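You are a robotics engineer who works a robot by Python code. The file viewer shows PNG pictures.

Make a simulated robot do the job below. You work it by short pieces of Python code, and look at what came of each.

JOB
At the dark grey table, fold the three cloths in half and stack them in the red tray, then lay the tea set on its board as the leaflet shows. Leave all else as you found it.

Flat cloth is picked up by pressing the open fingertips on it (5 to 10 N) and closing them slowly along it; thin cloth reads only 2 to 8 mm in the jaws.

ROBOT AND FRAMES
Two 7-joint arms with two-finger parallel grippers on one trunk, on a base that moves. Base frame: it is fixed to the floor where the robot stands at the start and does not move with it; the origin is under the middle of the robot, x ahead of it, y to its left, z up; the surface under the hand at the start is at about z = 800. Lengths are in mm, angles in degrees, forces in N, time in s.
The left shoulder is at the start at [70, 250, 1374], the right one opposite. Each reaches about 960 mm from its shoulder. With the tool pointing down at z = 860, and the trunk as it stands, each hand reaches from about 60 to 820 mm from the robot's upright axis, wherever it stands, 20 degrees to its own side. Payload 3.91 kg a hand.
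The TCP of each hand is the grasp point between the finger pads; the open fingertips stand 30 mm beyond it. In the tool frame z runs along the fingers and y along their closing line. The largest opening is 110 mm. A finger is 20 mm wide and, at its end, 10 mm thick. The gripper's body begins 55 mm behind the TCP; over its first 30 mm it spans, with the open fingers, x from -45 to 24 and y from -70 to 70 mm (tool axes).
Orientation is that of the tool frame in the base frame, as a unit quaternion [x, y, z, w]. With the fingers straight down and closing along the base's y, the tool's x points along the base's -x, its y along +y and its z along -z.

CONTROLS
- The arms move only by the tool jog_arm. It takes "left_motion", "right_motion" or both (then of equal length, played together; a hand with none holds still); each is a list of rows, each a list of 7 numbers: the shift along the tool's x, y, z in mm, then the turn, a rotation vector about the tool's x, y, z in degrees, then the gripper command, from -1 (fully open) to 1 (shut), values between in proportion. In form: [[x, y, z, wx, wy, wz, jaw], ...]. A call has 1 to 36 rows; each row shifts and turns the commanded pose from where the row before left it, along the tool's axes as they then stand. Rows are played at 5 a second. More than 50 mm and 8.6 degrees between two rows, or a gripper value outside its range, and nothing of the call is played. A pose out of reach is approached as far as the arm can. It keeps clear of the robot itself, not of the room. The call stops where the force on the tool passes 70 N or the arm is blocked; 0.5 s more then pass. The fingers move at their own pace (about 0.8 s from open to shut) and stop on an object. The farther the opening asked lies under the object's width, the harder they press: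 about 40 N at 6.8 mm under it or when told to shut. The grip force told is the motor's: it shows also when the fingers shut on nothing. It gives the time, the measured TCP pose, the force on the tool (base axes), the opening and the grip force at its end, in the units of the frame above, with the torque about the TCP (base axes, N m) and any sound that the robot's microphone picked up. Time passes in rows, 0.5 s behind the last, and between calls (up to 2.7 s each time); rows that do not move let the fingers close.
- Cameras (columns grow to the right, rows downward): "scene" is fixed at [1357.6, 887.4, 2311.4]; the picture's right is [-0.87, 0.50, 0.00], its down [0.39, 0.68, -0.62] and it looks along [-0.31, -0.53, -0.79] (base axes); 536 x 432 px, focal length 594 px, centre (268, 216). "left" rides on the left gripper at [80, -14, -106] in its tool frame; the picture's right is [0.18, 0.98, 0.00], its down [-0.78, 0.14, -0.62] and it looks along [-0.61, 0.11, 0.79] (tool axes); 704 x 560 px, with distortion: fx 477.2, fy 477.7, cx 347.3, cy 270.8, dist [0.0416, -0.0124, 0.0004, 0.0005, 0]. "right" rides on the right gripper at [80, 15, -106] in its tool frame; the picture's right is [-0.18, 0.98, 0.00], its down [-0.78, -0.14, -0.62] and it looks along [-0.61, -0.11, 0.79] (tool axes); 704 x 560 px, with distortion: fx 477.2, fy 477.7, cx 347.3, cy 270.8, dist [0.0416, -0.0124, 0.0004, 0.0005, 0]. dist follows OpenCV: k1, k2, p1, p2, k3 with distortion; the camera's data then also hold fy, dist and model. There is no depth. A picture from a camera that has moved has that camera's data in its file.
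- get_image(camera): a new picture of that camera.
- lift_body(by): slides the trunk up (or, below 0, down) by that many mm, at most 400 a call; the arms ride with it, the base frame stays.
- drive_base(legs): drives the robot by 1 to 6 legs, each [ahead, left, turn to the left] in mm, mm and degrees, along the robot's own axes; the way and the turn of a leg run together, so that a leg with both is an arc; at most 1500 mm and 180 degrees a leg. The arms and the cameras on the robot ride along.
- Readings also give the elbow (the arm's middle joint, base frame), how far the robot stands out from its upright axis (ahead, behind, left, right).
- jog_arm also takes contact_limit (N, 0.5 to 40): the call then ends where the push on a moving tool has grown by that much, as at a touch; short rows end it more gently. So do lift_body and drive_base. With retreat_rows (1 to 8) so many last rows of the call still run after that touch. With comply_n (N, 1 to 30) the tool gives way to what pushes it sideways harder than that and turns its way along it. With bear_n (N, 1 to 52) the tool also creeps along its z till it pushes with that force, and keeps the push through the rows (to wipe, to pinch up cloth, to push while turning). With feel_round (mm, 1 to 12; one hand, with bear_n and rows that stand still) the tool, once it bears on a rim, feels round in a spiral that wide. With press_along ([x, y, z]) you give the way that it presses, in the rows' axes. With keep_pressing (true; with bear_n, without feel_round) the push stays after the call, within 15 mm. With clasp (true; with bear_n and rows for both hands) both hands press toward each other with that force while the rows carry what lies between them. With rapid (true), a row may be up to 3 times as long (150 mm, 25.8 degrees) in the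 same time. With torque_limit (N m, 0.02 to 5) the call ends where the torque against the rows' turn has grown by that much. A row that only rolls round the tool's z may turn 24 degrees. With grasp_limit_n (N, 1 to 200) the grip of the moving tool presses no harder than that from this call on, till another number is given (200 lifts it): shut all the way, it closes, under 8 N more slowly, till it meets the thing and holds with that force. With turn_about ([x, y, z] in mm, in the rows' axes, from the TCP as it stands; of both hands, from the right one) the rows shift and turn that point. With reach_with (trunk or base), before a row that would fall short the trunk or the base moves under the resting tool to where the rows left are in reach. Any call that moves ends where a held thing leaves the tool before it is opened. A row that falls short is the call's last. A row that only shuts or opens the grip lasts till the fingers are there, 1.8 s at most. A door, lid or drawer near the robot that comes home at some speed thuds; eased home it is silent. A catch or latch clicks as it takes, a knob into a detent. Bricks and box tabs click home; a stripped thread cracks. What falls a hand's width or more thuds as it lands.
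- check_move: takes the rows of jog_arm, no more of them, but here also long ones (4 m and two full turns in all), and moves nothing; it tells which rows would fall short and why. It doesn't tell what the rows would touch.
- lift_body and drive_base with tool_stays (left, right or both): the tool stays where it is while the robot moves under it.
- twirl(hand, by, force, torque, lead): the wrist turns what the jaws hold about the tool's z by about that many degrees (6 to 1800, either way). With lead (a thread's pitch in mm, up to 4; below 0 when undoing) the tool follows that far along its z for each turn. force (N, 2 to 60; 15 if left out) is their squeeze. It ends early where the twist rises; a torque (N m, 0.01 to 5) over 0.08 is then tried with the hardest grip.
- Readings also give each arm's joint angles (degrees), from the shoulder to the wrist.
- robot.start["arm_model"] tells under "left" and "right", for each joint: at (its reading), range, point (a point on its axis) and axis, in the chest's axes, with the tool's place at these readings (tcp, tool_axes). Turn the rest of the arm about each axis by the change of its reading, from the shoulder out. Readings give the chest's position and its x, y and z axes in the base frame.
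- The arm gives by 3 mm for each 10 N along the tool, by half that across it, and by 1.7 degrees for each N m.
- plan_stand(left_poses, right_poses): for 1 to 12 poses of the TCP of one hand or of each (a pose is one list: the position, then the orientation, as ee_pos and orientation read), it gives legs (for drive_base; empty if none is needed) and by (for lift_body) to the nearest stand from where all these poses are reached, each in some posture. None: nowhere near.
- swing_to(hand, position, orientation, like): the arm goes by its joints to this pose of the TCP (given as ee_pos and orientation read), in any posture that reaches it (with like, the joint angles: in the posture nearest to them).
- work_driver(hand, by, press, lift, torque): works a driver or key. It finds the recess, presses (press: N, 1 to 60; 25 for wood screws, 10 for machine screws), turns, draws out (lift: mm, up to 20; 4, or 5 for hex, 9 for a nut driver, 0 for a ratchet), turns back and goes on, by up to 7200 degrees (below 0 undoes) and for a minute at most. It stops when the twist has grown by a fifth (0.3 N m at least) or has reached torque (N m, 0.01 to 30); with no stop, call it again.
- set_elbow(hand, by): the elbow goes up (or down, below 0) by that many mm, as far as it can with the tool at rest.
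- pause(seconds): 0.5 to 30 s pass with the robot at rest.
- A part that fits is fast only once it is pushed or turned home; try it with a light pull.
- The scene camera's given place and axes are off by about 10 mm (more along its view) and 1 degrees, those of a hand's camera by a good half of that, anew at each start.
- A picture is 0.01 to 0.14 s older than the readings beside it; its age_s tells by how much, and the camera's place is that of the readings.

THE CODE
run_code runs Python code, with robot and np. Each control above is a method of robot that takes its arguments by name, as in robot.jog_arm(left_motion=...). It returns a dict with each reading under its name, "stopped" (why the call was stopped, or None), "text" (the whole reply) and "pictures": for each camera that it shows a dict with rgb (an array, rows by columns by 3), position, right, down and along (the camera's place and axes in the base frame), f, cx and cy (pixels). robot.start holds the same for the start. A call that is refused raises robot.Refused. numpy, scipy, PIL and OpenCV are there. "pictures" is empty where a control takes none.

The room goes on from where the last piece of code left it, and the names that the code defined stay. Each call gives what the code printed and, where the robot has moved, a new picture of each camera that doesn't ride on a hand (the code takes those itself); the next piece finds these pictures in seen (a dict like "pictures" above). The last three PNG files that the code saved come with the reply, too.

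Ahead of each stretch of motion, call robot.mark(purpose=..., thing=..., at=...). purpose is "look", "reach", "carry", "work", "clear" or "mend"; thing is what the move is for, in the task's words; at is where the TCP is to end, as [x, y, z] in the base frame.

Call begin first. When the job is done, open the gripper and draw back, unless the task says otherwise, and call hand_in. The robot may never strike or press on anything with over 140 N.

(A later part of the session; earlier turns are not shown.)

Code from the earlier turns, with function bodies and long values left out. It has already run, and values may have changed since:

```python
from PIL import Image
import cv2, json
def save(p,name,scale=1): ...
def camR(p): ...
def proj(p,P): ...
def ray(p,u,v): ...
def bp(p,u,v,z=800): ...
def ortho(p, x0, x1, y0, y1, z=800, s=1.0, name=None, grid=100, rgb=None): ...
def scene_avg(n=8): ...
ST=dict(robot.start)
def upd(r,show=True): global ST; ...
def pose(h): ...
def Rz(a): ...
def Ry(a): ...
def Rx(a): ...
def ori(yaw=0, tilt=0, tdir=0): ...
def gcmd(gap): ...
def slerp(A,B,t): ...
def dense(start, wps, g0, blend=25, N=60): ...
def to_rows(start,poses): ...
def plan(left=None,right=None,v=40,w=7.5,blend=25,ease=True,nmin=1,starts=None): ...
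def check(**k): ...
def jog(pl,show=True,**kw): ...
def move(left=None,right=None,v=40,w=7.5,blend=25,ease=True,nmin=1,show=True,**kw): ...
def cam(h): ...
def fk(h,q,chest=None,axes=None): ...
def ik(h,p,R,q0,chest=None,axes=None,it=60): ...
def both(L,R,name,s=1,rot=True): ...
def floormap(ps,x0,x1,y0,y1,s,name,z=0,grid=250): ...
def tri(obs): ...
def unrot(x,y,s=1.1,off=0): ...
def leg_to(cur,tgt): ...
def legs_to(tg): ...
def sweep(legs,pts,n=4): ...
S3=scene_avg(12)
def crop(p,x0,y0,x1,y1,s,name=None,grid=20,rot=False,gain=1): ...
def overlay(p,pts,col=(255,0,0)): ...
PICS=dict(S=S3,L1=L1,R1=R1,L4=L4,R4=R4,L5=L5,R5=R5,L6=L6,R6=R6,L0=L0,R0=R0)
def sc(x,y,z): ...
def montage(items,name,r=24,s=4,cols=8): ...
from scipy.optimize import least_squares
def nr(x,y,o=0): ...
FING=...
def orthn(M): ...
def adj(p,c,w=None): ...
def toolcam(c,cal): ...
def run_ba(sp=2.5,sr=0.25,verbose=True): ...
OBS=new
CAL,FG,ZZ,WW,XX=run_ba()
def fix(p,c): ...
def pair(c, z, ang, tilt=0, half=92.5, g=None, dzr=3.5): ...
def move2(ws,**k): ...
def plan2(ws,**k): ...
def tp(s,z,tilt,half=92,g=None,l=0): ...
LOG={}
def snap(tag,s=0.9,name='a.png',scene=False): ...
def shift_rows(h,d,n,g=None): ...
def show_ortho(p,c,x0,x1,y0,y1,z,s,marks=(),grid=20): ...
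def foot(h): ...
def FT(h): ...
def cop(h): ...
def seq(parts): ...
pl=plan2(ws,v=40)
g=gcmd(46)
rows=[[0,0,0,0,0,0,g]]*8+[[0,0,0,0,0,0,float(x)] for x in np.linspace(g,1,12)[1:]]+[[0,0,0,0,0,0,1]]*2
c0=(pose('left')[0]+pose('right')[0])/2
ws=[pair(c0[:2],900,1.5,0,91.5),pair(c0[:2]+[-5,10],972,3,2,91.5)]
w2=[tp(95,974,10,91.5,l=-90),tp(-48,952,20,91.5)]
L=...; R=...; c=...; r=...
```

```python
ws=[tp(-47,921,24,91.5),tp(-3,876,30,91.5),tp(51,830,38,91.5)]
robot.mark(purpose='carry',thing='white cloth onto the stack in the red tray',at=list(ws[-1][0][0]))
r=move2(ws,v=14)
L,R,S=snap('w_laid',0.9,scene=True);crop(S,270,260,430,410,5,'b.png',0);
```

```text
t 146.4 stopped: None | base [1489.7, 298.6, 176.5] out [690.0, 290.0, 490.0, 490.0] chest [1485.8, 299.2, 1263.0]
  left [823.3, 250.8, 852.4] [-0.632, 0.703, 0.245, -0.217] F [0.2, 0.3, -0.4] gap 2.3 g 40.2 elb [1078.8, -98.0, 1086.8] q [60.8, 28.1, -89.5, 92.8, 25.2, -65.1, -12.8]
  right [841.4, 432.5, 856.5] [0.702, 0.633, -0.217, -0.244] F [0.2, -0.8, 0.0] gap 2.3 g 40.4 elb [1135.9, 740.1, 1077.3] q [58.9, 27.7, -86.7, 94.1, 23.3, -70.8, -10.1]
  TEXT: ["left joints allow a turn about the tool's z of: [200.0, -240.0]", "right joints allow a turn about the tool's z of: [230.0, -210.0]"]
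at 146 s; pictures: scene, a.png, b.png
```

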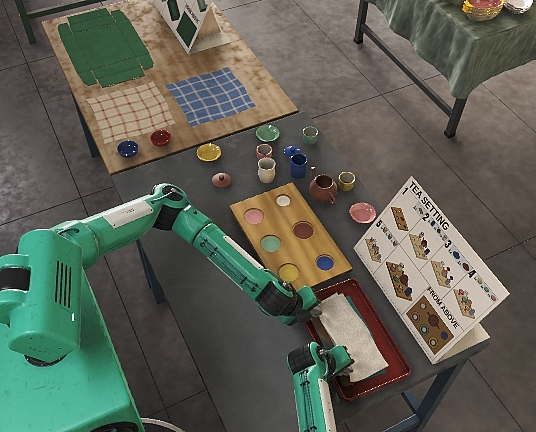

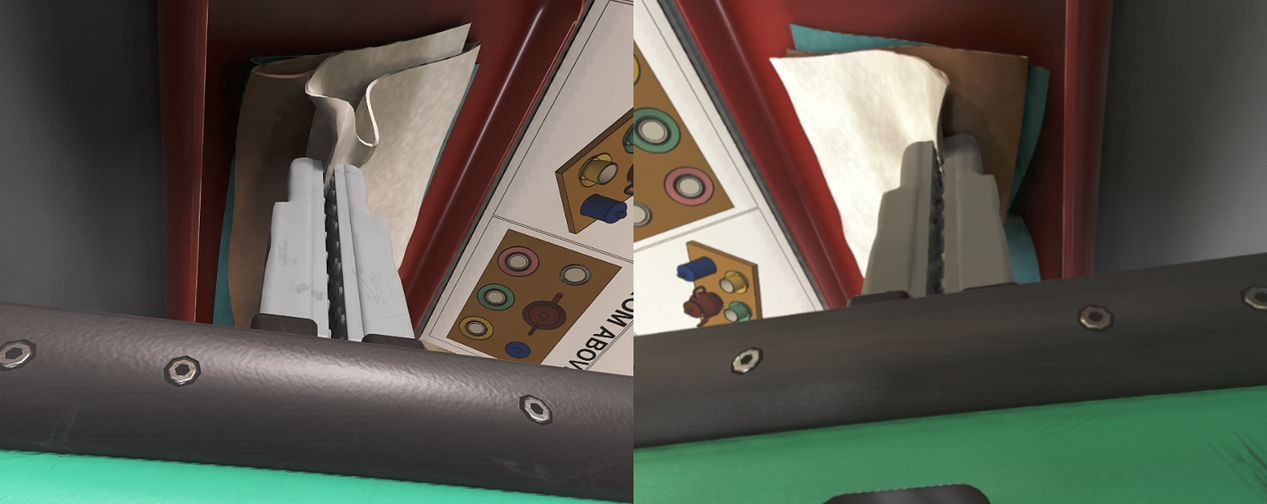

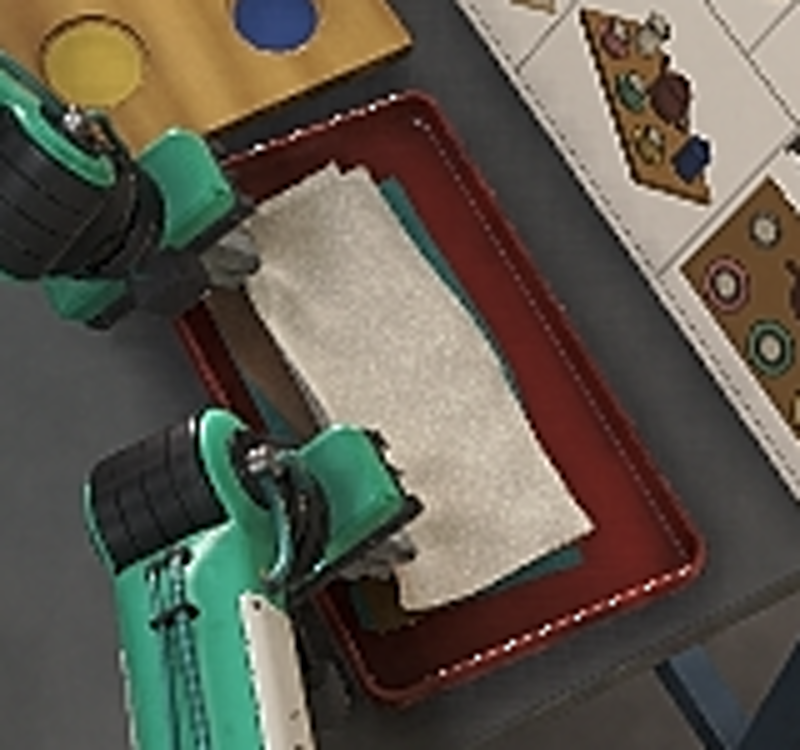

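```python
robot.mark(purpose='clear',thing='white cloth',at=list(pair((920,335),935,4,8,100)[0][0]))
pl=seq([([tp(55,826,40,91.5)],dict(nmin=2)),([tp(59,830,40,91.5,g=gcmd(22))],dict(nmin=3)),([tp(92,862,38,91.5),pair((920,335),935,4,12,100,gcmd(60))],dict(v=28))])
r=jog(pl)
L,R,S=snap('w_done',1.1,scene=True)
```

```text
t 149.3 stopped: None | base [1489.7, 298.6, 176.5] out [610.0, 290.0, 520.0, 520.0] chest [1485.9, 299.1, 1261.7]
  left [919.0, 235.0, 963.6] [-0.68, 0.726, 0.076, -0.071] F [-0.1, -0.4, -0.4] gap 60.0 g 0.0 elb [1067.0, -122.9, 1141.9] q [69.3, 32.4, -81.4, 107.2, 61.0, -88.8, -17.3]
  right [934.1, 434.5, 967.7] [0.728, 0.678, -0.072, -0.076] F [0.4, -0.6, 0.0] gap 60.3 g 0.0 elb [1127.9, 769.9, 1128.2] q [66.7, 32.4, -77.6, 108.0, 59.5, -91.6, -17.5]
  TEXT: ["left joints allow a turn about the tool's z of: [160.0, -210.0]", "right joints allow a turn about the tool's z of: [210.0, -160.0]"]
at 149 s; pictures: scene, a.png
```

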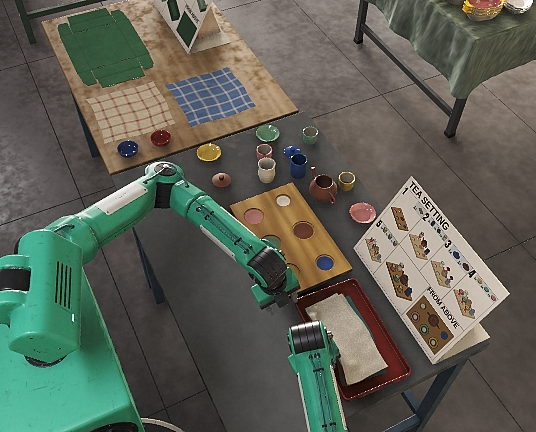

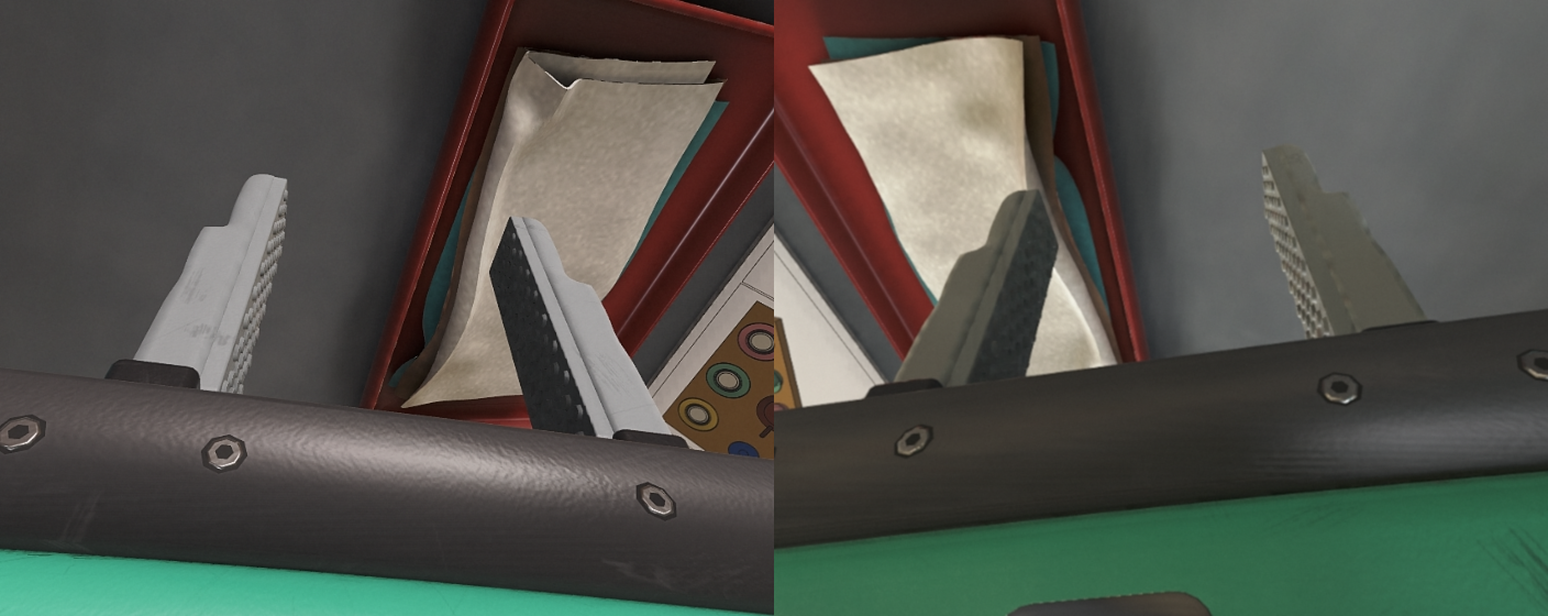

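```python
S=scene_avg(8)
Image.fromarray(np.hstack([ortho(fix(p,c),640,890,170,530,815,1.45,None,50) for p,c in ((L,'L'),(R,'R'),(S,'S'))])).save('b.png')
Lf,Rf,Sf=fix(L,'L'),fix(R,'R'),fix(S,'S')
print(tri([(Lf,*nr(402,406)),(Rf,*nr(1023,40,704))]))
for z in (810,820,830,840): print(z,bp(Lf,*nr(568,88),z).round(),bp(Lf,*nr(525,50),z).round(),proj(Sf,bp(Lf,*nr(568,88),z)).round(1),proj(Rf,bp(Lf,*nr(568,88),z)).round(1))
crop(S,290,280,400,395,8,'a.png',10);
```

```text
(array([848.73068969, 463.28148623, 822.08364492]), [2.3, 2.3])
810 [795. 233. 810.] [824. 217. 810.] [316.  309.3] [288.1 334.2]
820 [802. 230. 820.] [829. 215. 820.] [313.8 307.7] [292.7 345.5]
830 [808. 227. 830.] [835. 212. 830.] [311.6 306. ] [297.4 357.2]
840 [814. 224. 840.] [840. 210. 840.] [309.3 304.4] [302.3 369.4]
at 149 s; pictures: b.png, a.png
```

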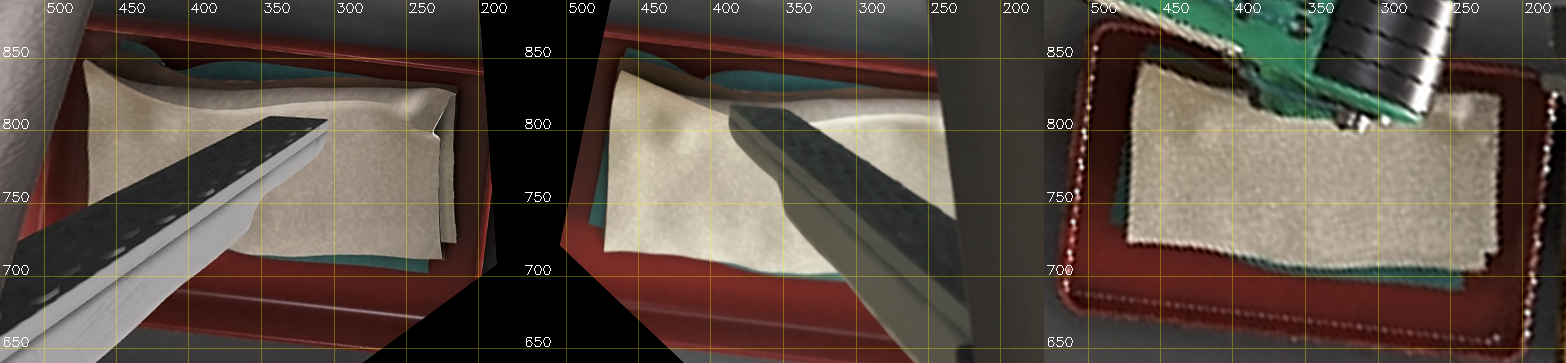

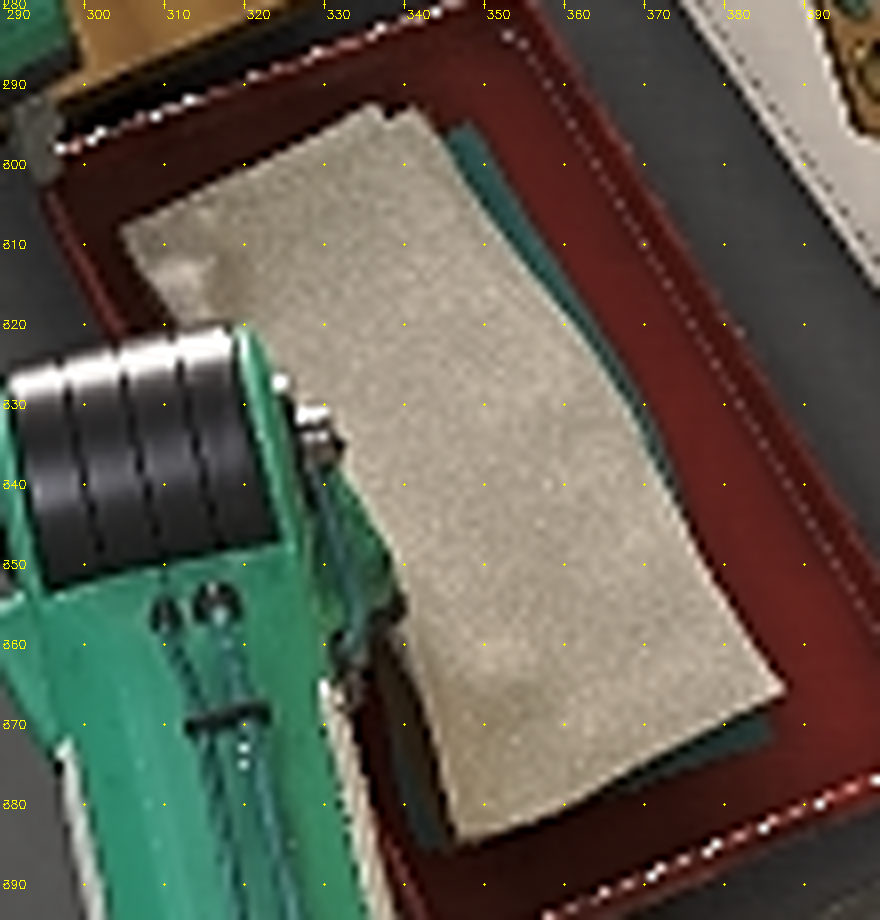

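```python
def W(p,yaw=0,tilt=0):
    x,y,h=ST['robot x, y, heading'];return Rz(h).apply([p[0],p[1],0])+[x,y,p[2]],ori(h+yaw,tilt,h)
def LOC(p):
    x,y,h=ST['robot x, y, heading'];return Rz(-h).apply(np.array(p)-[x,y,0])
def sim(h,wps,q=None,pr=True):
    q=np.array(ST[h+'_joint angles']) if q is None else q
    for p,R,g in dense(pose(h),wps,0,0,6)[1:]: q,e=ik(h,p,R,q)
    if pr: print(h,q.round(),round(e,1),'elbow local',LOC(fk(h,q)[2][3]).round())
    return q
for P in ([220,400,930],[200,330,880],[240,330,900]):
    sim('left',[W(P,-90)]);check(left=[W(P,-90)])
sim('right',[W([420,-170,990],0,15)]);check(right=[W([420,-170,990],0,15)]);
```

```text
left [ 49. 104. -92. 143.  57. -61. -37.] 47.2 elbow local [  13.  645. 1309.]
13 rows: left hand would fall short: row 10, 11, 12, 13 (row 10: joint 4 at its end (1 is at the shoulder); short by 35.0 mm and 1.0 degrees; the last pose is in reach with the trunk moved by 50.0 mm; with reach_with the robot looks for a place from which the rows are in reach)
left [ 42.  87. -98. 143.  37. -67. -16.] 63.2 elbow local [  94.  650. 1230.]
13 rows: left hand would fall short: row 10, 11, 12, 13 (row 10: joint 4 at its end (1 is at the shoulder); short by 35.0 mm and 1.0 degrees; the last pose is in reach with the trunk moved by 50.0 mm; with reach_with the robot looks for a place from which the rows are in reach)
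left [ 48.  86. -93. 143.  48. -71. -20.] 46.1 elbow local [ 106.  649. 1227.]
12 rows: left hand would fall short: row 10, 11, 12 (row 10: joint 4 at its end (1 is at the shoulder); short by 26.0 mm and 1.0 degrees; the last pose is in reach with the trunk moved by 50.0 mm; with reach_with the robot looks for a place from which the rows are in reach)
right [  48.   45.  -62.  136.   51. -104.   76.] 0.2 elbow local [ 295. -518. 1071.]
14 rows: every row is in reach
at 149 s; pictures: scene
```

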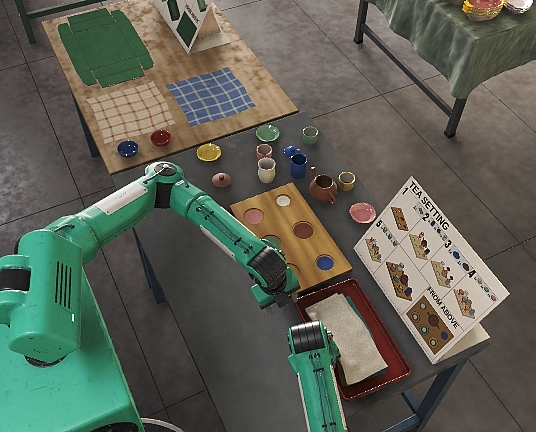

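```python
for P,yw in (([190,500,900],-90),([190,480,880],-45),([230,460,900],-90),([230,430,870],-60)):
    q=sim('left',[W(P,yw)]);print([LOC(p).round() for p in fk('left',q)[2][3:6]])
r=check(left=[W([400,330,950],-75),W([200,490,890],-60)],right=[W([490,-150,975],45,12),W([420,-170,990],0,15)])
```

```text
left [ 45. 113. -97. 136.  62. -45. -56.] 0.0 elbow local [ -31.  627. 1359.]
[array([ -31.,  627., 1359.]), array([  42.,  599., 1268.]), array([ 190.,  500., 1090.])]
left [ 39. 109. -96. 137.  54. -44.  -2.] 0.0 elbow local [  -2.  637. 1346.]
[array([  -2.,  637., 1346.]), array([  63.,  598., 1252.]), array([ 190.,  480., 1070.])]
left [ 48. 106. -94. 138.  60. -53. -48.] 0.0 elbow local [   4.  642. 1320.]
[array([   4.,  642., 1320.]), array([  81.,  595., 1241.]), array([ 230.,  460., 1090.])]
left [ 42.  99. -93. 138.  51. -53.  -7.] 0.0 elbow local [  42.  650. 1291.]
[array([  42.,  650., 1291.]), array([ 107.,  590., 1211.]), array([ 230.,  430., 1060.])]
15 rows: every row is in reach
at 149 s; pictures: scene
```

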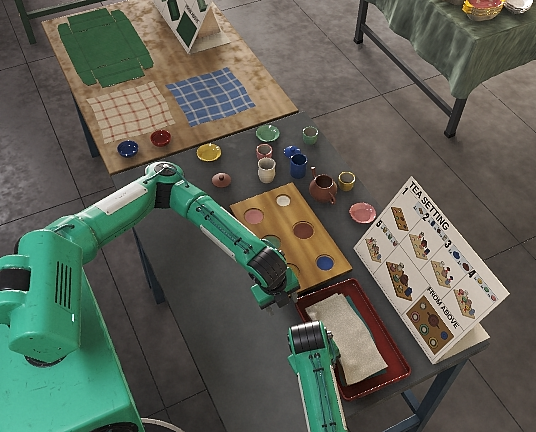

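```python
def W2(p,yaw,tilt):
    x,y,h=ST['robot x, y, heading'];return Rz(h).apply([p[0],p[1],0])+[x,y,p[2]],ori(h+yaw,tilt,h+yaw)
lw=[W2([420,150,1170],-25,18)];rw=[W2([420,-170,1010],0,12)]
q=sim('left',lw);print([LOC(p).round() for p in fk('left',q)[2][3:6]]);q=sim('right',rw)
pl=plan(left=lw,right=rw);c=robot.check_move(**pl);print(c['text'])
if 'every row' in c['text']:
    robot.mark(purpose='reach',thing='tea set (hands up and in for the drive back round the table)',at=list(rw[0][0]))
    r=jog(pl);print(LOC(ST['left_elbow']).round(),LOC(ST['right_elbow']).round())
    L,R,S=snap('stack',0.9,scene=True)
    lg=legs_to([(1600,470,177),(1170,1020,-93),(250,1080,-90),(-40,800,-45),(-60,500,-3),(-20,60,-3)]);print(lg)
    sweep(lg,[ST['left_elbow'],ST['right_elbow'],ST['right_ee_pos'],ST['left_ee_pos']],3)
```

```text
left [  76.   43.  -56.  137.   83. -106.   62.] 0.0 elbow local [ 367.  512. 1197.]
[array([ 367.,  512., 1197.]), array([ 380.,  405., 1249.]), array([ 367.,  175., 1351.])]
right [  51.   44.  -60.  136.   58. -107.   77.] 0.3 elbow local [ 308. -515. 1081.]
every row is in reach
t 152.7 stopped: None | base [1489.7, 298.6, 176.5] out [450.0, 290.0, 610.0, 600.0] chest [1486.7, 299.0, 1262.7]
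  left [1060.8, 174.7, 1170.3] [0.957, -0.244, -0.151, -0.038] F [0.2, 0.0, 0.1] gap 60.0 g 0.0 elb [1101.0, -206.0, 1238.9] q [83.5, 46.5, -64.5, 137.7, 85.7, -99.6, 63.1]
  right [1080.5, 494.0, 1010.5] [0.994, -0.033, -0.105, -0.003] F [-0.1, 0.1, 0.2] gap 60.3 g 0.0 elb [1205.2, 844.0, 1113.9] q [57.7, 46.2, -67.8, 136.3, 60.6, -102.2, 81.0]
  TEXT: ["left joints allow a turn about the tool's z of: [230.0, -110.0]", "right joints allow a turn about the tool's z of: [100.0, -260.0]"]
[ 357.  527. 1239.] [ 317. -527. 1114.]
[[-100.4, -177.4, 0.5], [-53.8, -773.6, 90.0], [-35.9, -921.4, 3.0], [151.6, -384.9, 45.0], [106.1, -288.6, 42.0], [63.0, -437.3, 0.0]]
[1527.  356.] 177 [(1139, -150), (1241, 900), (1117, 550), (1098, 230)]
[1563.  413.] 177 [(1178, -94), (1276, 957), (1153, 606), (1135, 286)]
[1600.  470.] 177 [(1216, -38), (1311, 1013), (1189, 662), (1172, 342)]
[1564.  723.] 207 [(1486, 91), (1042, 1049), (1113, 684), (1258, 399)]
[1407.  924.] 237 [(1655, 338), (792, 945), (1035, 664), (1304, 490)]
[1170. 1020.] 267 [(1678, 636), (627, 731), (978, 609), (1298, 592)]
[ 864. 1045.] 268 [(1378, 670), (326, 747), (679, 631), (999, 620)]
[ 557. 1065.] 269 [(1078, 699), (24, 757), (380, 648), (699, 642)]
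[ 250. 1080.] 270 [(777, 723), (-277, 763), (80, 660), (400, 659)]
[ 130. 1013.] 285 [(732, 805), (-297, 571), (74, 563), (383, 646)]
[ 31. 918.] 300 [(666, 872), (-267, 380), (94, 469), (371, 629)]
[-40. 800.] 315 [(585, 920), (-188, 203), (137, 383), (363, 609)]
[-71. 703.] 329 [(506, 971), (-71, 88), (201, 340), (366, 615)]
[-78. 601.] 343 [(418, 1001), (71, 4), (274, 315), (368, 621)]
[-60. 500.] 357 [(324, 1008), (229, -43), (351, 308), (368, 628)]
[-47. 353.] 357 [(338, 861), (243, -190), (364, 162), (381, 481)]
[-33. 207.] 357 [(351, 715), (256, -336), (377, 15), (394, 334)]
[-20.  60.] 357 [(364, 568), (269, -483), (391, -132), (408, 188)]
at 153 s; pictures: scene, a.png
```

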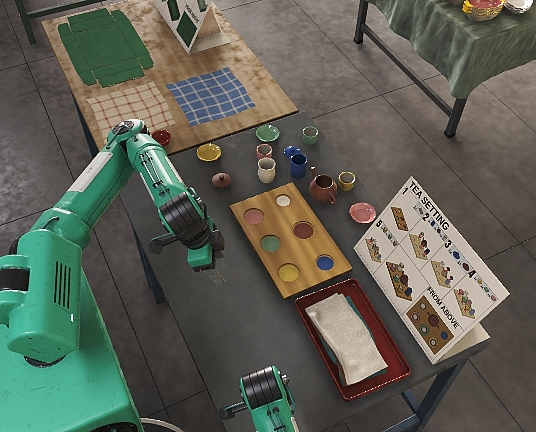

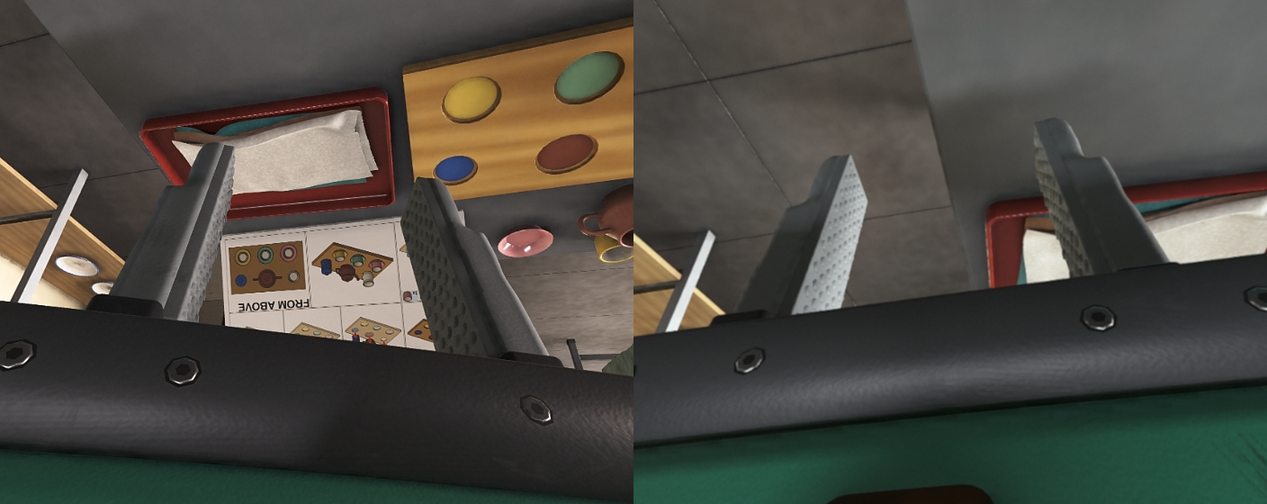

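```python
lg=legs_to([(1600,470,177),(1170,1060,-93),(230,1110,-90),(-130,780,-40),(-140,450,-3),(-70,60,-3)]);print(lg)
sweep(lg,[ST['left_elbow'],ST['right_elbow'],ST['right_ee_pos'],ST['left_ee_pos']],3)
robot.mark(purpose='reach',thing='tea set (drive back round the table)',at=[340,-130,1010])
r=upd(robot.drive_base(legs=lg))
L,R,S=snap('arr1',1.1,scene=True)
```

```text
[[-100.4, -177.4, 0.5], [-83.6, -806.6, 90.0], [-25.4, -941.1, 3.0], [151.7, -480.8, 50.0], [113.6, -316.2, 37.0], [90.3, -385.8, 0.0]]
[1527.  356.] 177 [(1139, -150), (1241, 900), (1117, 550), (1098, 230)]
[1563.  413.] 177 [(1178, -94), (1276, 957), (1153, 606), (1135, 286)]
[1600.  470.] 177 [(1216, -38), (1311, 1013), (1189, 662), (1172, 342)]
[1572.  736.] 207 [(1493, 104), (1050, 1061), (1120, 696), (1265, 411)]
[1414.  952.] 237 [(1662, 365), (800, 973), (1043, 692), (1311, 517)]
[1170. 1060.] 267 [(1678, 676), (627, 771), (978, 649), (1298, 632)]
[ 857. 1082.] 268 [(1372, 707), (319, 784), (672, 668), (992, 657)]
[ 544. 1099.] 269 [(1065, 733), (11, 791), (366, 682), (686, 676)]
[ 230. 1110.] 270 [(757, 753), (-297, 793), (60, 690), (380, 690)]
[  79. 1037.] 287 [(687, 846), (-335, 582), (37, 586), (343, 677)]
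[-44. 924.] 303 [(593, 915), (-310, 369), (45, 479), (312, 655)]
[-130.  780.] 320 [(483, 955), (-226, 172), (83, 380), (289, 625)]
[-157.  672.] 332 [(404, 973), (-121, 58), (136, 326), (285, 609)]
[-161.  560.] 345 [(323, 974), (6, -32), (200, 285), (285, 593)]
[-140.  450.] 357 [(244, 958), (149, -93), (271, 258), (288, 578)]
[-117.  320.] 357 [(268, 828), (173, -223), (294, 128), (311, 448)]
[-93. 190.] 357 [(291, 698), (196, -353), (318, -2), (334, 318)]
[-70.  60.] 357 [(314, 568), (219, -483), (341, -132), (358, 188)]
t 169.3 stopped: None | base [-51.5, 18.1, -1.9] out [450.0, 290.0, 610.0, 600.0] chest [-47.8, 23.7, 1262.9]
  left [374.2, 159.9, 1169.7] [0.231, 0.96, -0.036, 0.152] F [0.0, 0.0, 0.1] gap 60.0 g 0.0 elb [324.0, 536.9, 1238.9] q [83.5, 46.5, -64.5, 137.8, 85.7, -99.6, 63.1]
  right [363.4, -160.1, 1010.8] [0.018, 0.994, -0.001, 0.105] F [0.1, 0.0, 0.3] gap 60.3 g 0.0 elb [248.9, -515.1, 1114.0] q [57.7, 46.3, -67.8, 136.3, 60.5, -102.1, 80.9]
  TEXT: ['cut short: leg 2']
at 169 s; pictures: scene, a.png
```

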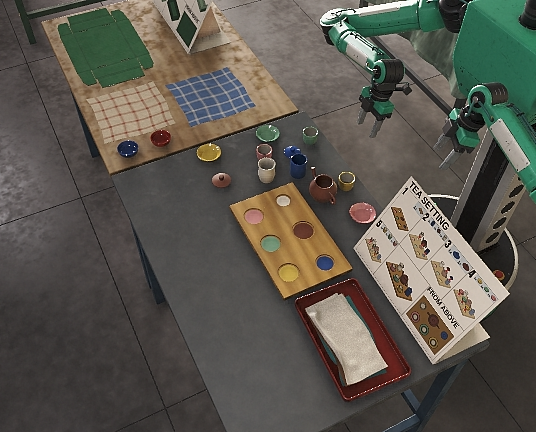

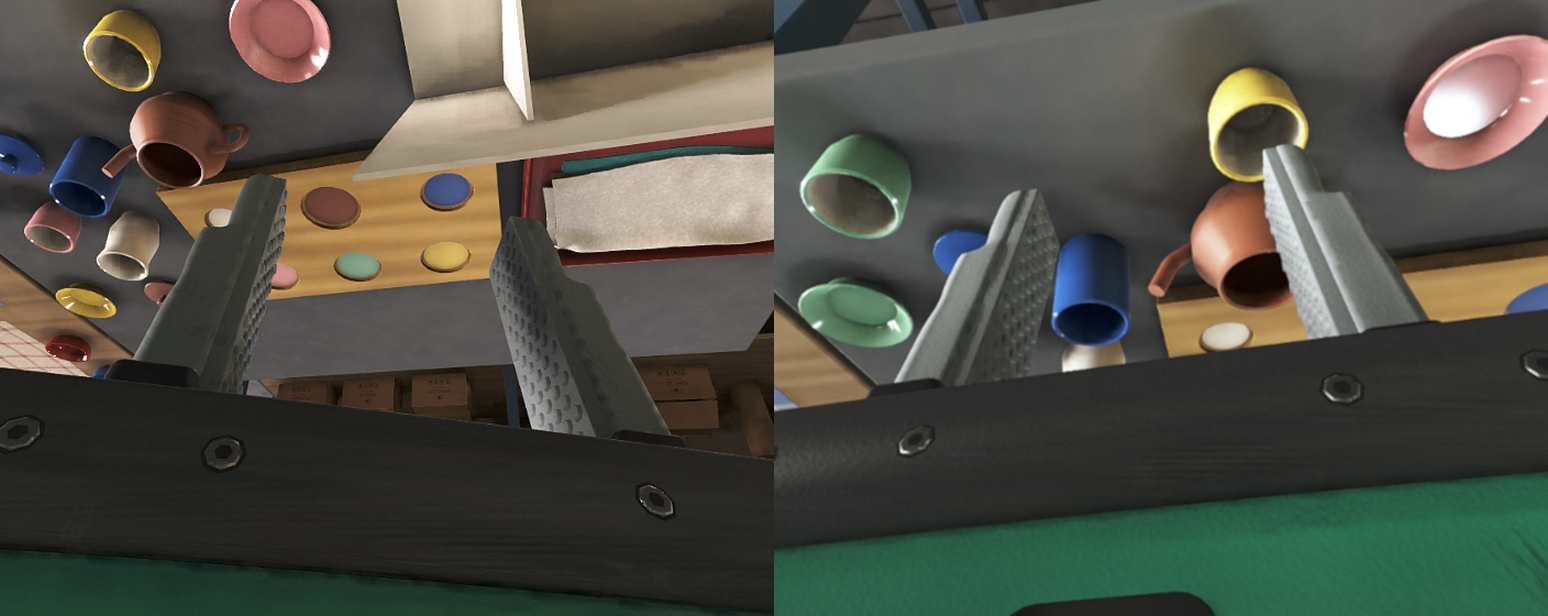

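```python
robot.mark(purpose='reach',thing='tea set',at=[505,-130,1010])
r=upd(robot.drive_base(legs=legs_to([(95,60,-3)])))
L,R,S=snap('arr2',1.1,scene=True)
```

```text
t 171.3 stopped: None | base [97.9, 63.2, -3.1] out [450.0, 290.0, 610.0, 600.0] chest [101.3, 64.0, 1262.7]
  left [525.5, 192.9, 1169.9] [0.24, 0.958, -0.037, 0.151] F [0.0, 0.1, -0.4] gap 60.0 g 0.0 elb [482.1, 573.0, 1238.9] q [83.5, 46.5, -64.5, 137.8, 85.7, -99.6, 63.1]
  right [509.4, -127.1, 1010.3] [0.027, 0.994, -0.002, 0.105] F [0.0, 0.2, 0.4] gap 60.3 g 0.0 elb [387.9, -478.0, 1114.0] q [57.6, 46.2, -67.8, 136.3, 60.5, -102.2, 80.9]
at 171 s; pictures: scene, a.png
```

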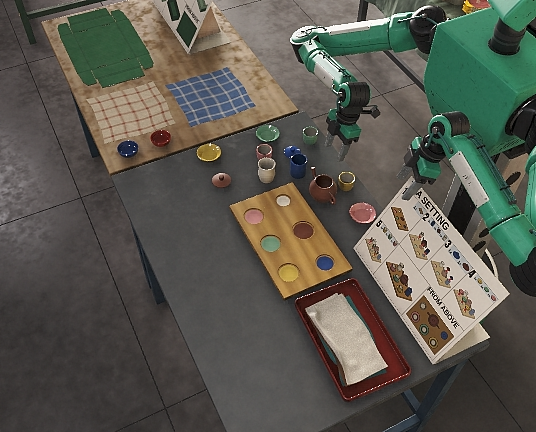

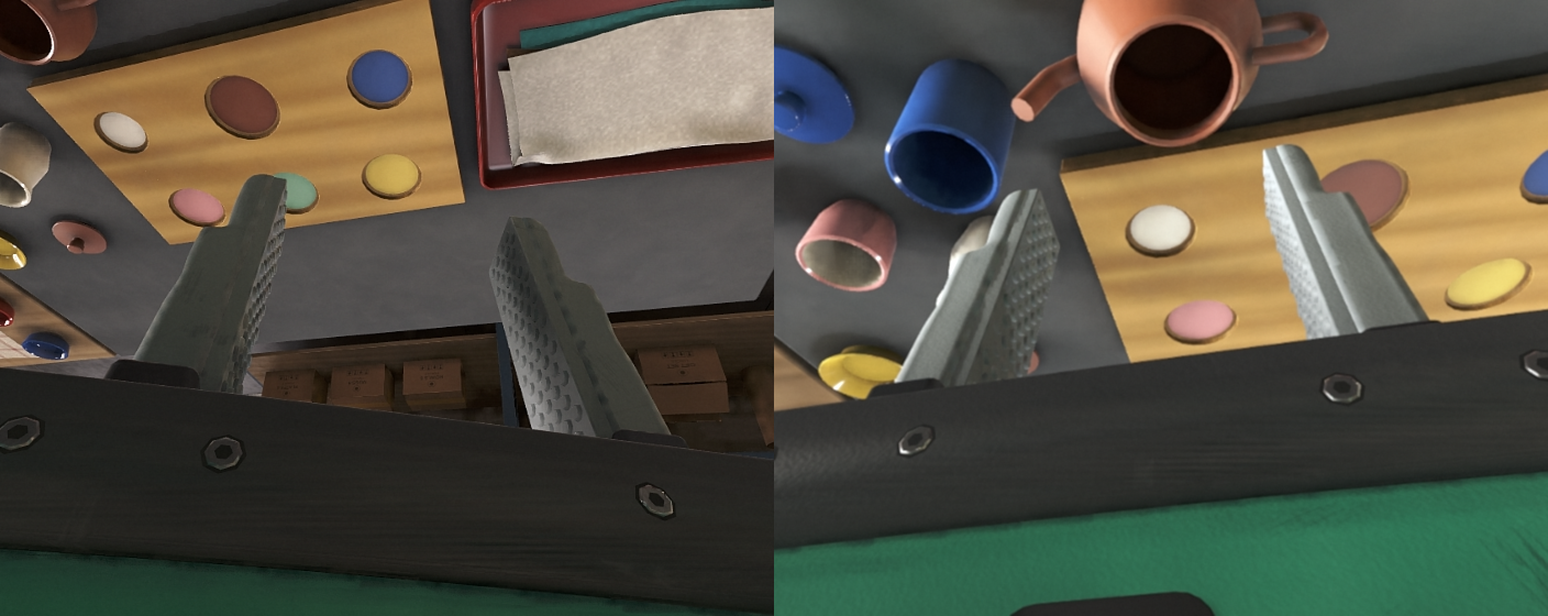

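```python
PICS.update(La=LOG['arr1'][0],Ra=LOG['arr1'][1],Lb=LOG['arr2'][0],Rb=LOG['arr2'][1],Lw=LOG['w_hang'][0],Rw=LOG['w_hang'][1])
N=None
BB={'R0':(1.5,0,False,dict(gcup=(489,649,N,162),blid=(584,715,196,315),gsau=(328,502,291,432),pcup=(556,664,N,N))),
'L0':(1.5,0,False,dict(psau=(433,702,N,198))),
'R1':(1.1,704,True,dict(jug=(1245,1310,359,397),caddy=(1246,1325,448,504),pcup=(1352,1419,N,N),blid=(1366,1455,509,580),tlid=(1255,1311,N,360),pot=(1066,1159,489,N),gsau=(1466,N,437,N),hblue=(807,878,452,503),hwhite=(1117,1169,419,458),hgreen=(986,1045,363,400),hpink=(1095,1151,353,387))),
'La':(1.1,0,False,dict(ycup=(84,155,N,92),psau=(229,331,N,83),pot=(137,N,N,189),caddy=(50,111,N,218),pcup=(25,75,N,253),jug=(97,148,254,281),ysau=(56,117,287,318),hbrown=(300,361,186,228),hblue=(420,474,173,211),hgreen=(334,381,252,281),hyellow=(421,471,241,273))),
'Ra':(1.1,704,False,dict(gcup=(799,902,171,239),ycup=(1209,1308,100,183),psau=(1404,N,35,169),caddy=(1053,1131,299,346),gsau=(798,915,282,348),pot=(N,N,N,309))),
'Rb':(1.1,704,False,dict(pot=(1101,1242,15,147),caddy=(884,1003,125,214),pcup=(795,888,237,292),blid=(N,855,45,142),hwhite=(1126,1196,205,257),hpink=(1163,1237,301,343),hyellow=(1444,1531,257,310),hbrown=(N,1409,159,N))),
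'Lb':(1.1,0,False,dict(hwhite=(94,147,112,153),hbrown=(204,281,74,139),hblue=(346,412,49,110),hpink=(168,226,188,227),hgreen=(N,319,172,213),hyellow=(361,421,153,199),tlid=(52,107,219,254))),
'Lw':(0.8,0,False,dict(tlid=(407,484,131,196),ysau=(487,N,N,70))),
'Rw':(0.8,704,False,dict(tlid=(661,731,164,222))),
'S':(3,0,False,dict(ysau=(589,664,430,486),gsau=(767,838,374,425),psau=(1047,N,607,669),gcup=(907,956,379,N),jug=(773,827,472,N),caddy=(870,922,460,N),ycup=(1015,N,515,N),pcup=(769,817,432,N),tlid=(635,694,519,562)))}
PICS['S']=S3
CI=dict(pot=[540,-115,875,31],caddy=[555,-240,872,27],jug=[670,-270,880,25],pcup=[640,-350,845,24],gcup=[445,-350,845,24],ycup=[450,-110,845,24],gsau=[555,-455,818,42],ysau=[780,-475,818,42],psau=[480,10,818,42],blid=[530,-330,808,28],tlid=[800,-335,808,32],
 hwhite=[675,-150,818,27],hbrown=[685,-15,818,35],hblue=[690,118,818,28],hpink=[790,-145,818,32],hgreen=[797,-25,818,32],hyellow=[803,95,818,32])
TH=np.linspace(0,2*np.pi,72,endpoint=False)
def circ(c,th=TH): return np.stack([c[0]+c[3]*np.cos(th),c[1]+c[3]*np.sin(th),np.full(len(th),float(c[2]))],-1)
CB=[]
for k,(s,o,rot,d) in BB.items():
    for n,b in d.items():
        b=[None if x is None else (x+.5)/s-.5-(o if i<2 else 0) for i,x in enumerate(b)]
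        if rot: b=[None if b[j] is None else (703 if j<2 else 559)-b[j] for j in(1,0,3,2)]
        CB.append((k,n,b))
def bbox(p,c): uv=proj(p,circ(c));return [uv[:,0].min(),uv[:,0].max(),uv[:,1].min(),uv[:,1].max()]
def run_ba2(CI,EP=(),x0=None):
    fs=sorted({o[1] for o in OBS});ps=sorted(({o[0] for o in OBS}|{c[0] for c in CB}|{e[0] for e in EP})-{'S'});cs=list(CI)
    def un(x):
        cal={c:x[6*i:6*i+6] for i,c in enumerate('SLR')};fg=x[18:21];zz=x[21:23]
        Wd={k:x[23+6*i:29+6*i] for i,k in enumerate(ps)};o=23+6*len(ps)
        X={f:np.array([x[o+2*i],x[o+2*i+1],0 if f in 'ABCD' else (zz[1] if f[0] in 'kh' else zz[0])]) for i,f in enumerate(fs)};o+=2*len(fs)
        return cal,fg,zz,Wd,X,{n:x[o+4*i:o+4*i+4] for i,n in enumerate(cs)}
    def res(x,parts=False):
        cal,fg,zz,Wd,X,C=un(x);P={k:adj(PICS[k],cal[k[0]],Wd.get(k)) for k in ps+['S']}
        a=[(proj(P[k],X[f])-uv)/s for k,f,uv,s in OBS];T={c:toolcam(c,cal[c]) for c in 'LR'}
        b=[(proj(T[c],[sx*fg[2],sy*(g/2+fg[1]),fg[0]])-[u,v])/1.5 for c,g,sy,sx,u,v in FING]
        e=[np.array([m-o for m,o in zip(bbox(P[k],C[n]),bb) if o is not None])/(0.6 if k=='S' else 1.0) for k,n,bb in CB]
        if parts:return e
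        pr=[np.array([(C[n][2]-zz[1])/0.2 for n in cs if n[0]=='h'])]
        for grp in (('pcup','gcup','ycup'),('psau','gsau','ysau'),('hpink','hgreen','hyellow')): pr+=[(C[grp[i]][2:]-C[grp[0]][2:])/0.4 for i in(1,2)]
        return np.concatenate(a+b+e+pr+[cal['S']/[10,10,20,1,1,1],cal['L']/[5,5,8,.6,.6,.6],cal['R']/[5,5,8,.6,.6,.6],(fg-[30,0,10])/[2,2,1],(zz-[801,818])/[1.5,8]]+[Wd[k]/[2.5,2.5,2,.25,.25,.25] for k in ps])
    x0=np.r_[CAL['S'],CAL['L'],CAL['R'],FG,ZZ,np.zeros(6*len(ps)),np.concatenate([XX[f][:2] for f in fs]),np.concatenate([np.array(CI[n],float) for n in cs])]
    s=least_squares(res,x0,loss='soft_l1',f_scale=1.5,max_nfev=25,x_scale='jac');out=un(s.x)
    print('cost',s.cost,[(k,n,r.round(1).tolist()) for (k,n,b),r in zip(CB,res(s.x,True)) if np.abs(r).max()>2.5]);return out
CAL,FG,ZZ,WW,XX,CI=run_ba2(CI)
print({k:v.round(2).tolist() for k,v in CAL.items()},FG.round(1),ZZ.round(1))
for k in WW: print(k,WW[k].round(1).tolist(),end='; ')
print()
for n in CI: print(n,CI[n].round(1))
print({f:XX[f].round(1).tolist() for f in('k1','k2','k3','k4')})
```

```text
cost 63.542299912882996 [('R1', 'caddy', [0.2, 1.4, -2.8, 1.2])]
{'S': [3.29, -0.71, 21.18, 0.09, 0.59, -0.52], 'L': [-4.08, -1.21, 7.98, -0.6, 0.1, -0.13], 'R': [-0.32, 7.24, 8.36, -0.22, 0.2, -0.05]} [30.   1.1  9.6] [801.6 818.4]
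L0 [2.2, -0.5, 2.3, -0.0, -0.1, -0.0]; L1 [-0.1, 0.3, 1.4, -0.1, -0.1, 0.0]; L2 [0.2, -0.2, 0.1, -0.0, -0.1, -0.0]; L3 [0.3, -0.3, 0.1, -0.0, -0.1, 0.0]; L4 [-1.0, 0.2, 1.5, 0.0, 0.1, -0.0]; L5 [-1.0, 0.5, 0.0, 0.0, 0.1, 0.0]; L6 [-1.9, 0.0, 0.7, 0.0, 0.1, 0.0]; La [0.8, -0.4, 0.4, 0.1, 0.0, 0.0]; Lb [1.4, 0.2, -1.0, 0.2, -0.0, 0.0]; Lw [0.4, 0.5, 0.4, 0.0, 0.0, -0.0]; R0 [-0.9, 0.7, -0.1, 0.0, 0.0, 0.1]; R1 [-2.2, -0.1, 0.1, 0.0, 0.0, -0.0]; R2 [-0.1, 0.2, -0.2, -0.0, -0.0, 0.1]; R3 [-0.3, 0.3, -0.0, 0.1, 0.1, 0.0]; R4 [0.4, -0.3, -0.1, -0.1, -0.0, -0.1]; R5 [1.3, -0.4, -0.5, 0.1, 0.0, 0.1]; R6 [2.5, -0.4, -0.8, -0.0, -0.1, 0.0]; Ra [-2.2, -1.0, -1.3, -0.0, -0.0, -0.1]; Rb [-1.7, 0.5, -1.7, -0.1, 0.1, 0.1]; Rw [2.4, 0.2, -1.5, 0.1, -0.2, 0.1]; 
pot [ 543.5 -122.1  866.8   31.4]
caddy [ 561.5 -246.3  865.9   28. ]
jug [ 665.7 -278.   871.7   28.3]
pcup [ 626.9 -362.5  843.5   27. ]
gcup [ 441.8 -358.5  843.6   27. ]
ycup [ 454.8 -116.9  843.4   27. ]
gsau [ 563.4 -448.8  818.4   42.2]
ysau [ 787.8 -465.4  818.3   42.1]
psau [480.3  14.4 818.4  42. ]
blid [ 530.9 -332.2  809.2   29.2]
tlid [ 803.8 -336.4  808.6   32.5]
hwhite [ 673.9 -154.1  818.4   24.9]
hbrown [681.3 -20.4 818.4  35.3]
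hblue [689.3 113.6 818.4  29. ]
hpink [ 787.8 -144.4  818.4   32. ]
hgreen [794.7 -27.  818.4  32. ]
hyellow [800.5  90.4 818.4  32. ]
{'k1': [858.7, 161.2, 818.4], 'k2': [837.1, -218.2, 818.4], 'k3': [607.4, -206.2, 818.4], 'k4': [630.0, 173.8, 818.4]}
at 171 s; pictures: none, as the robot has not moved
```

```python
def PC(k): return adj(PICS[k],CAL[k[0]],WW.get(k))
def tile(p,cs,half=None,size=380,gain=1.0,center=None,lab=''):
    uv=np.vstack([proj(p,circ(c)) for c in cs]);m=(uv.min(0)+uv.max(0))/2 if center is None else np.array(center);half=half or (uv.max(0)-uv.min(0)).max()*0.68
    s=size/(2*half);M=np.array([[s,0,size/2-s*m[0]],[0,s,size/2-s*m[1]]])
    a=cv2.warpAffine(np.clip(255*(p['rgb']/255.)**0.8*gain,0,255).astype(np.uint8),M,(size,size),flags=cv2.INTER_CUBIC)
    cols=[(255,255,255),(0,255,255),(255,255,0),(255,0,255),(0,255,0)]
    for i,c in enumerate(cs):
        for u,v in proj(p,circ(c,TH[::2]))@M[:,:2].T+M[:,2]: cv2.circle(a,(int(u*16),int(v*16)),16,cols[i%5],-1,cv2.LINE_AA,4)
    cv2.putText(a,lab,(3,14),0,0.5,(255,255,255),1);return a
def tiles(ts,name,cols=4):
    ts=list(ts)
    while len(ts)%cols: ts.append(np.zeros_like(ts[0]))
    Image.fromarray(np.vstack([np.hstack(ts[i:i+cols]) for i in range(0,len(ts),cols)])).save(name)
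def prof(n,*zr): return [CI[n]]+[[*CI[n][:2],z,r] for z,r in zr]
pot=prof('pot',(830,45),(801,31))
tiles([tile(PC(k),cs,lab=k) for k,cs in [('L5',pot),('La',pot),('Ra',pot),('L0',pot),
 ('Ra',prof('caddy',(801,26))),('R1',prof('jug',(830,29),(801,22))),('La',prof('jug',(830,29),(801,22))),('Ra',prof('gcup',(815,26),(801,20))),
 ('L5',prof('psau',(801,28))),('Ra',prof('gsau',(801,28),(805,23))),('R1',prof('blid',(830,7),(801,23))),('Lw',prof('tlid',(830,7),(801,26)))]],'a.png')
```

```text
at 171 s; pictures: a.png
```

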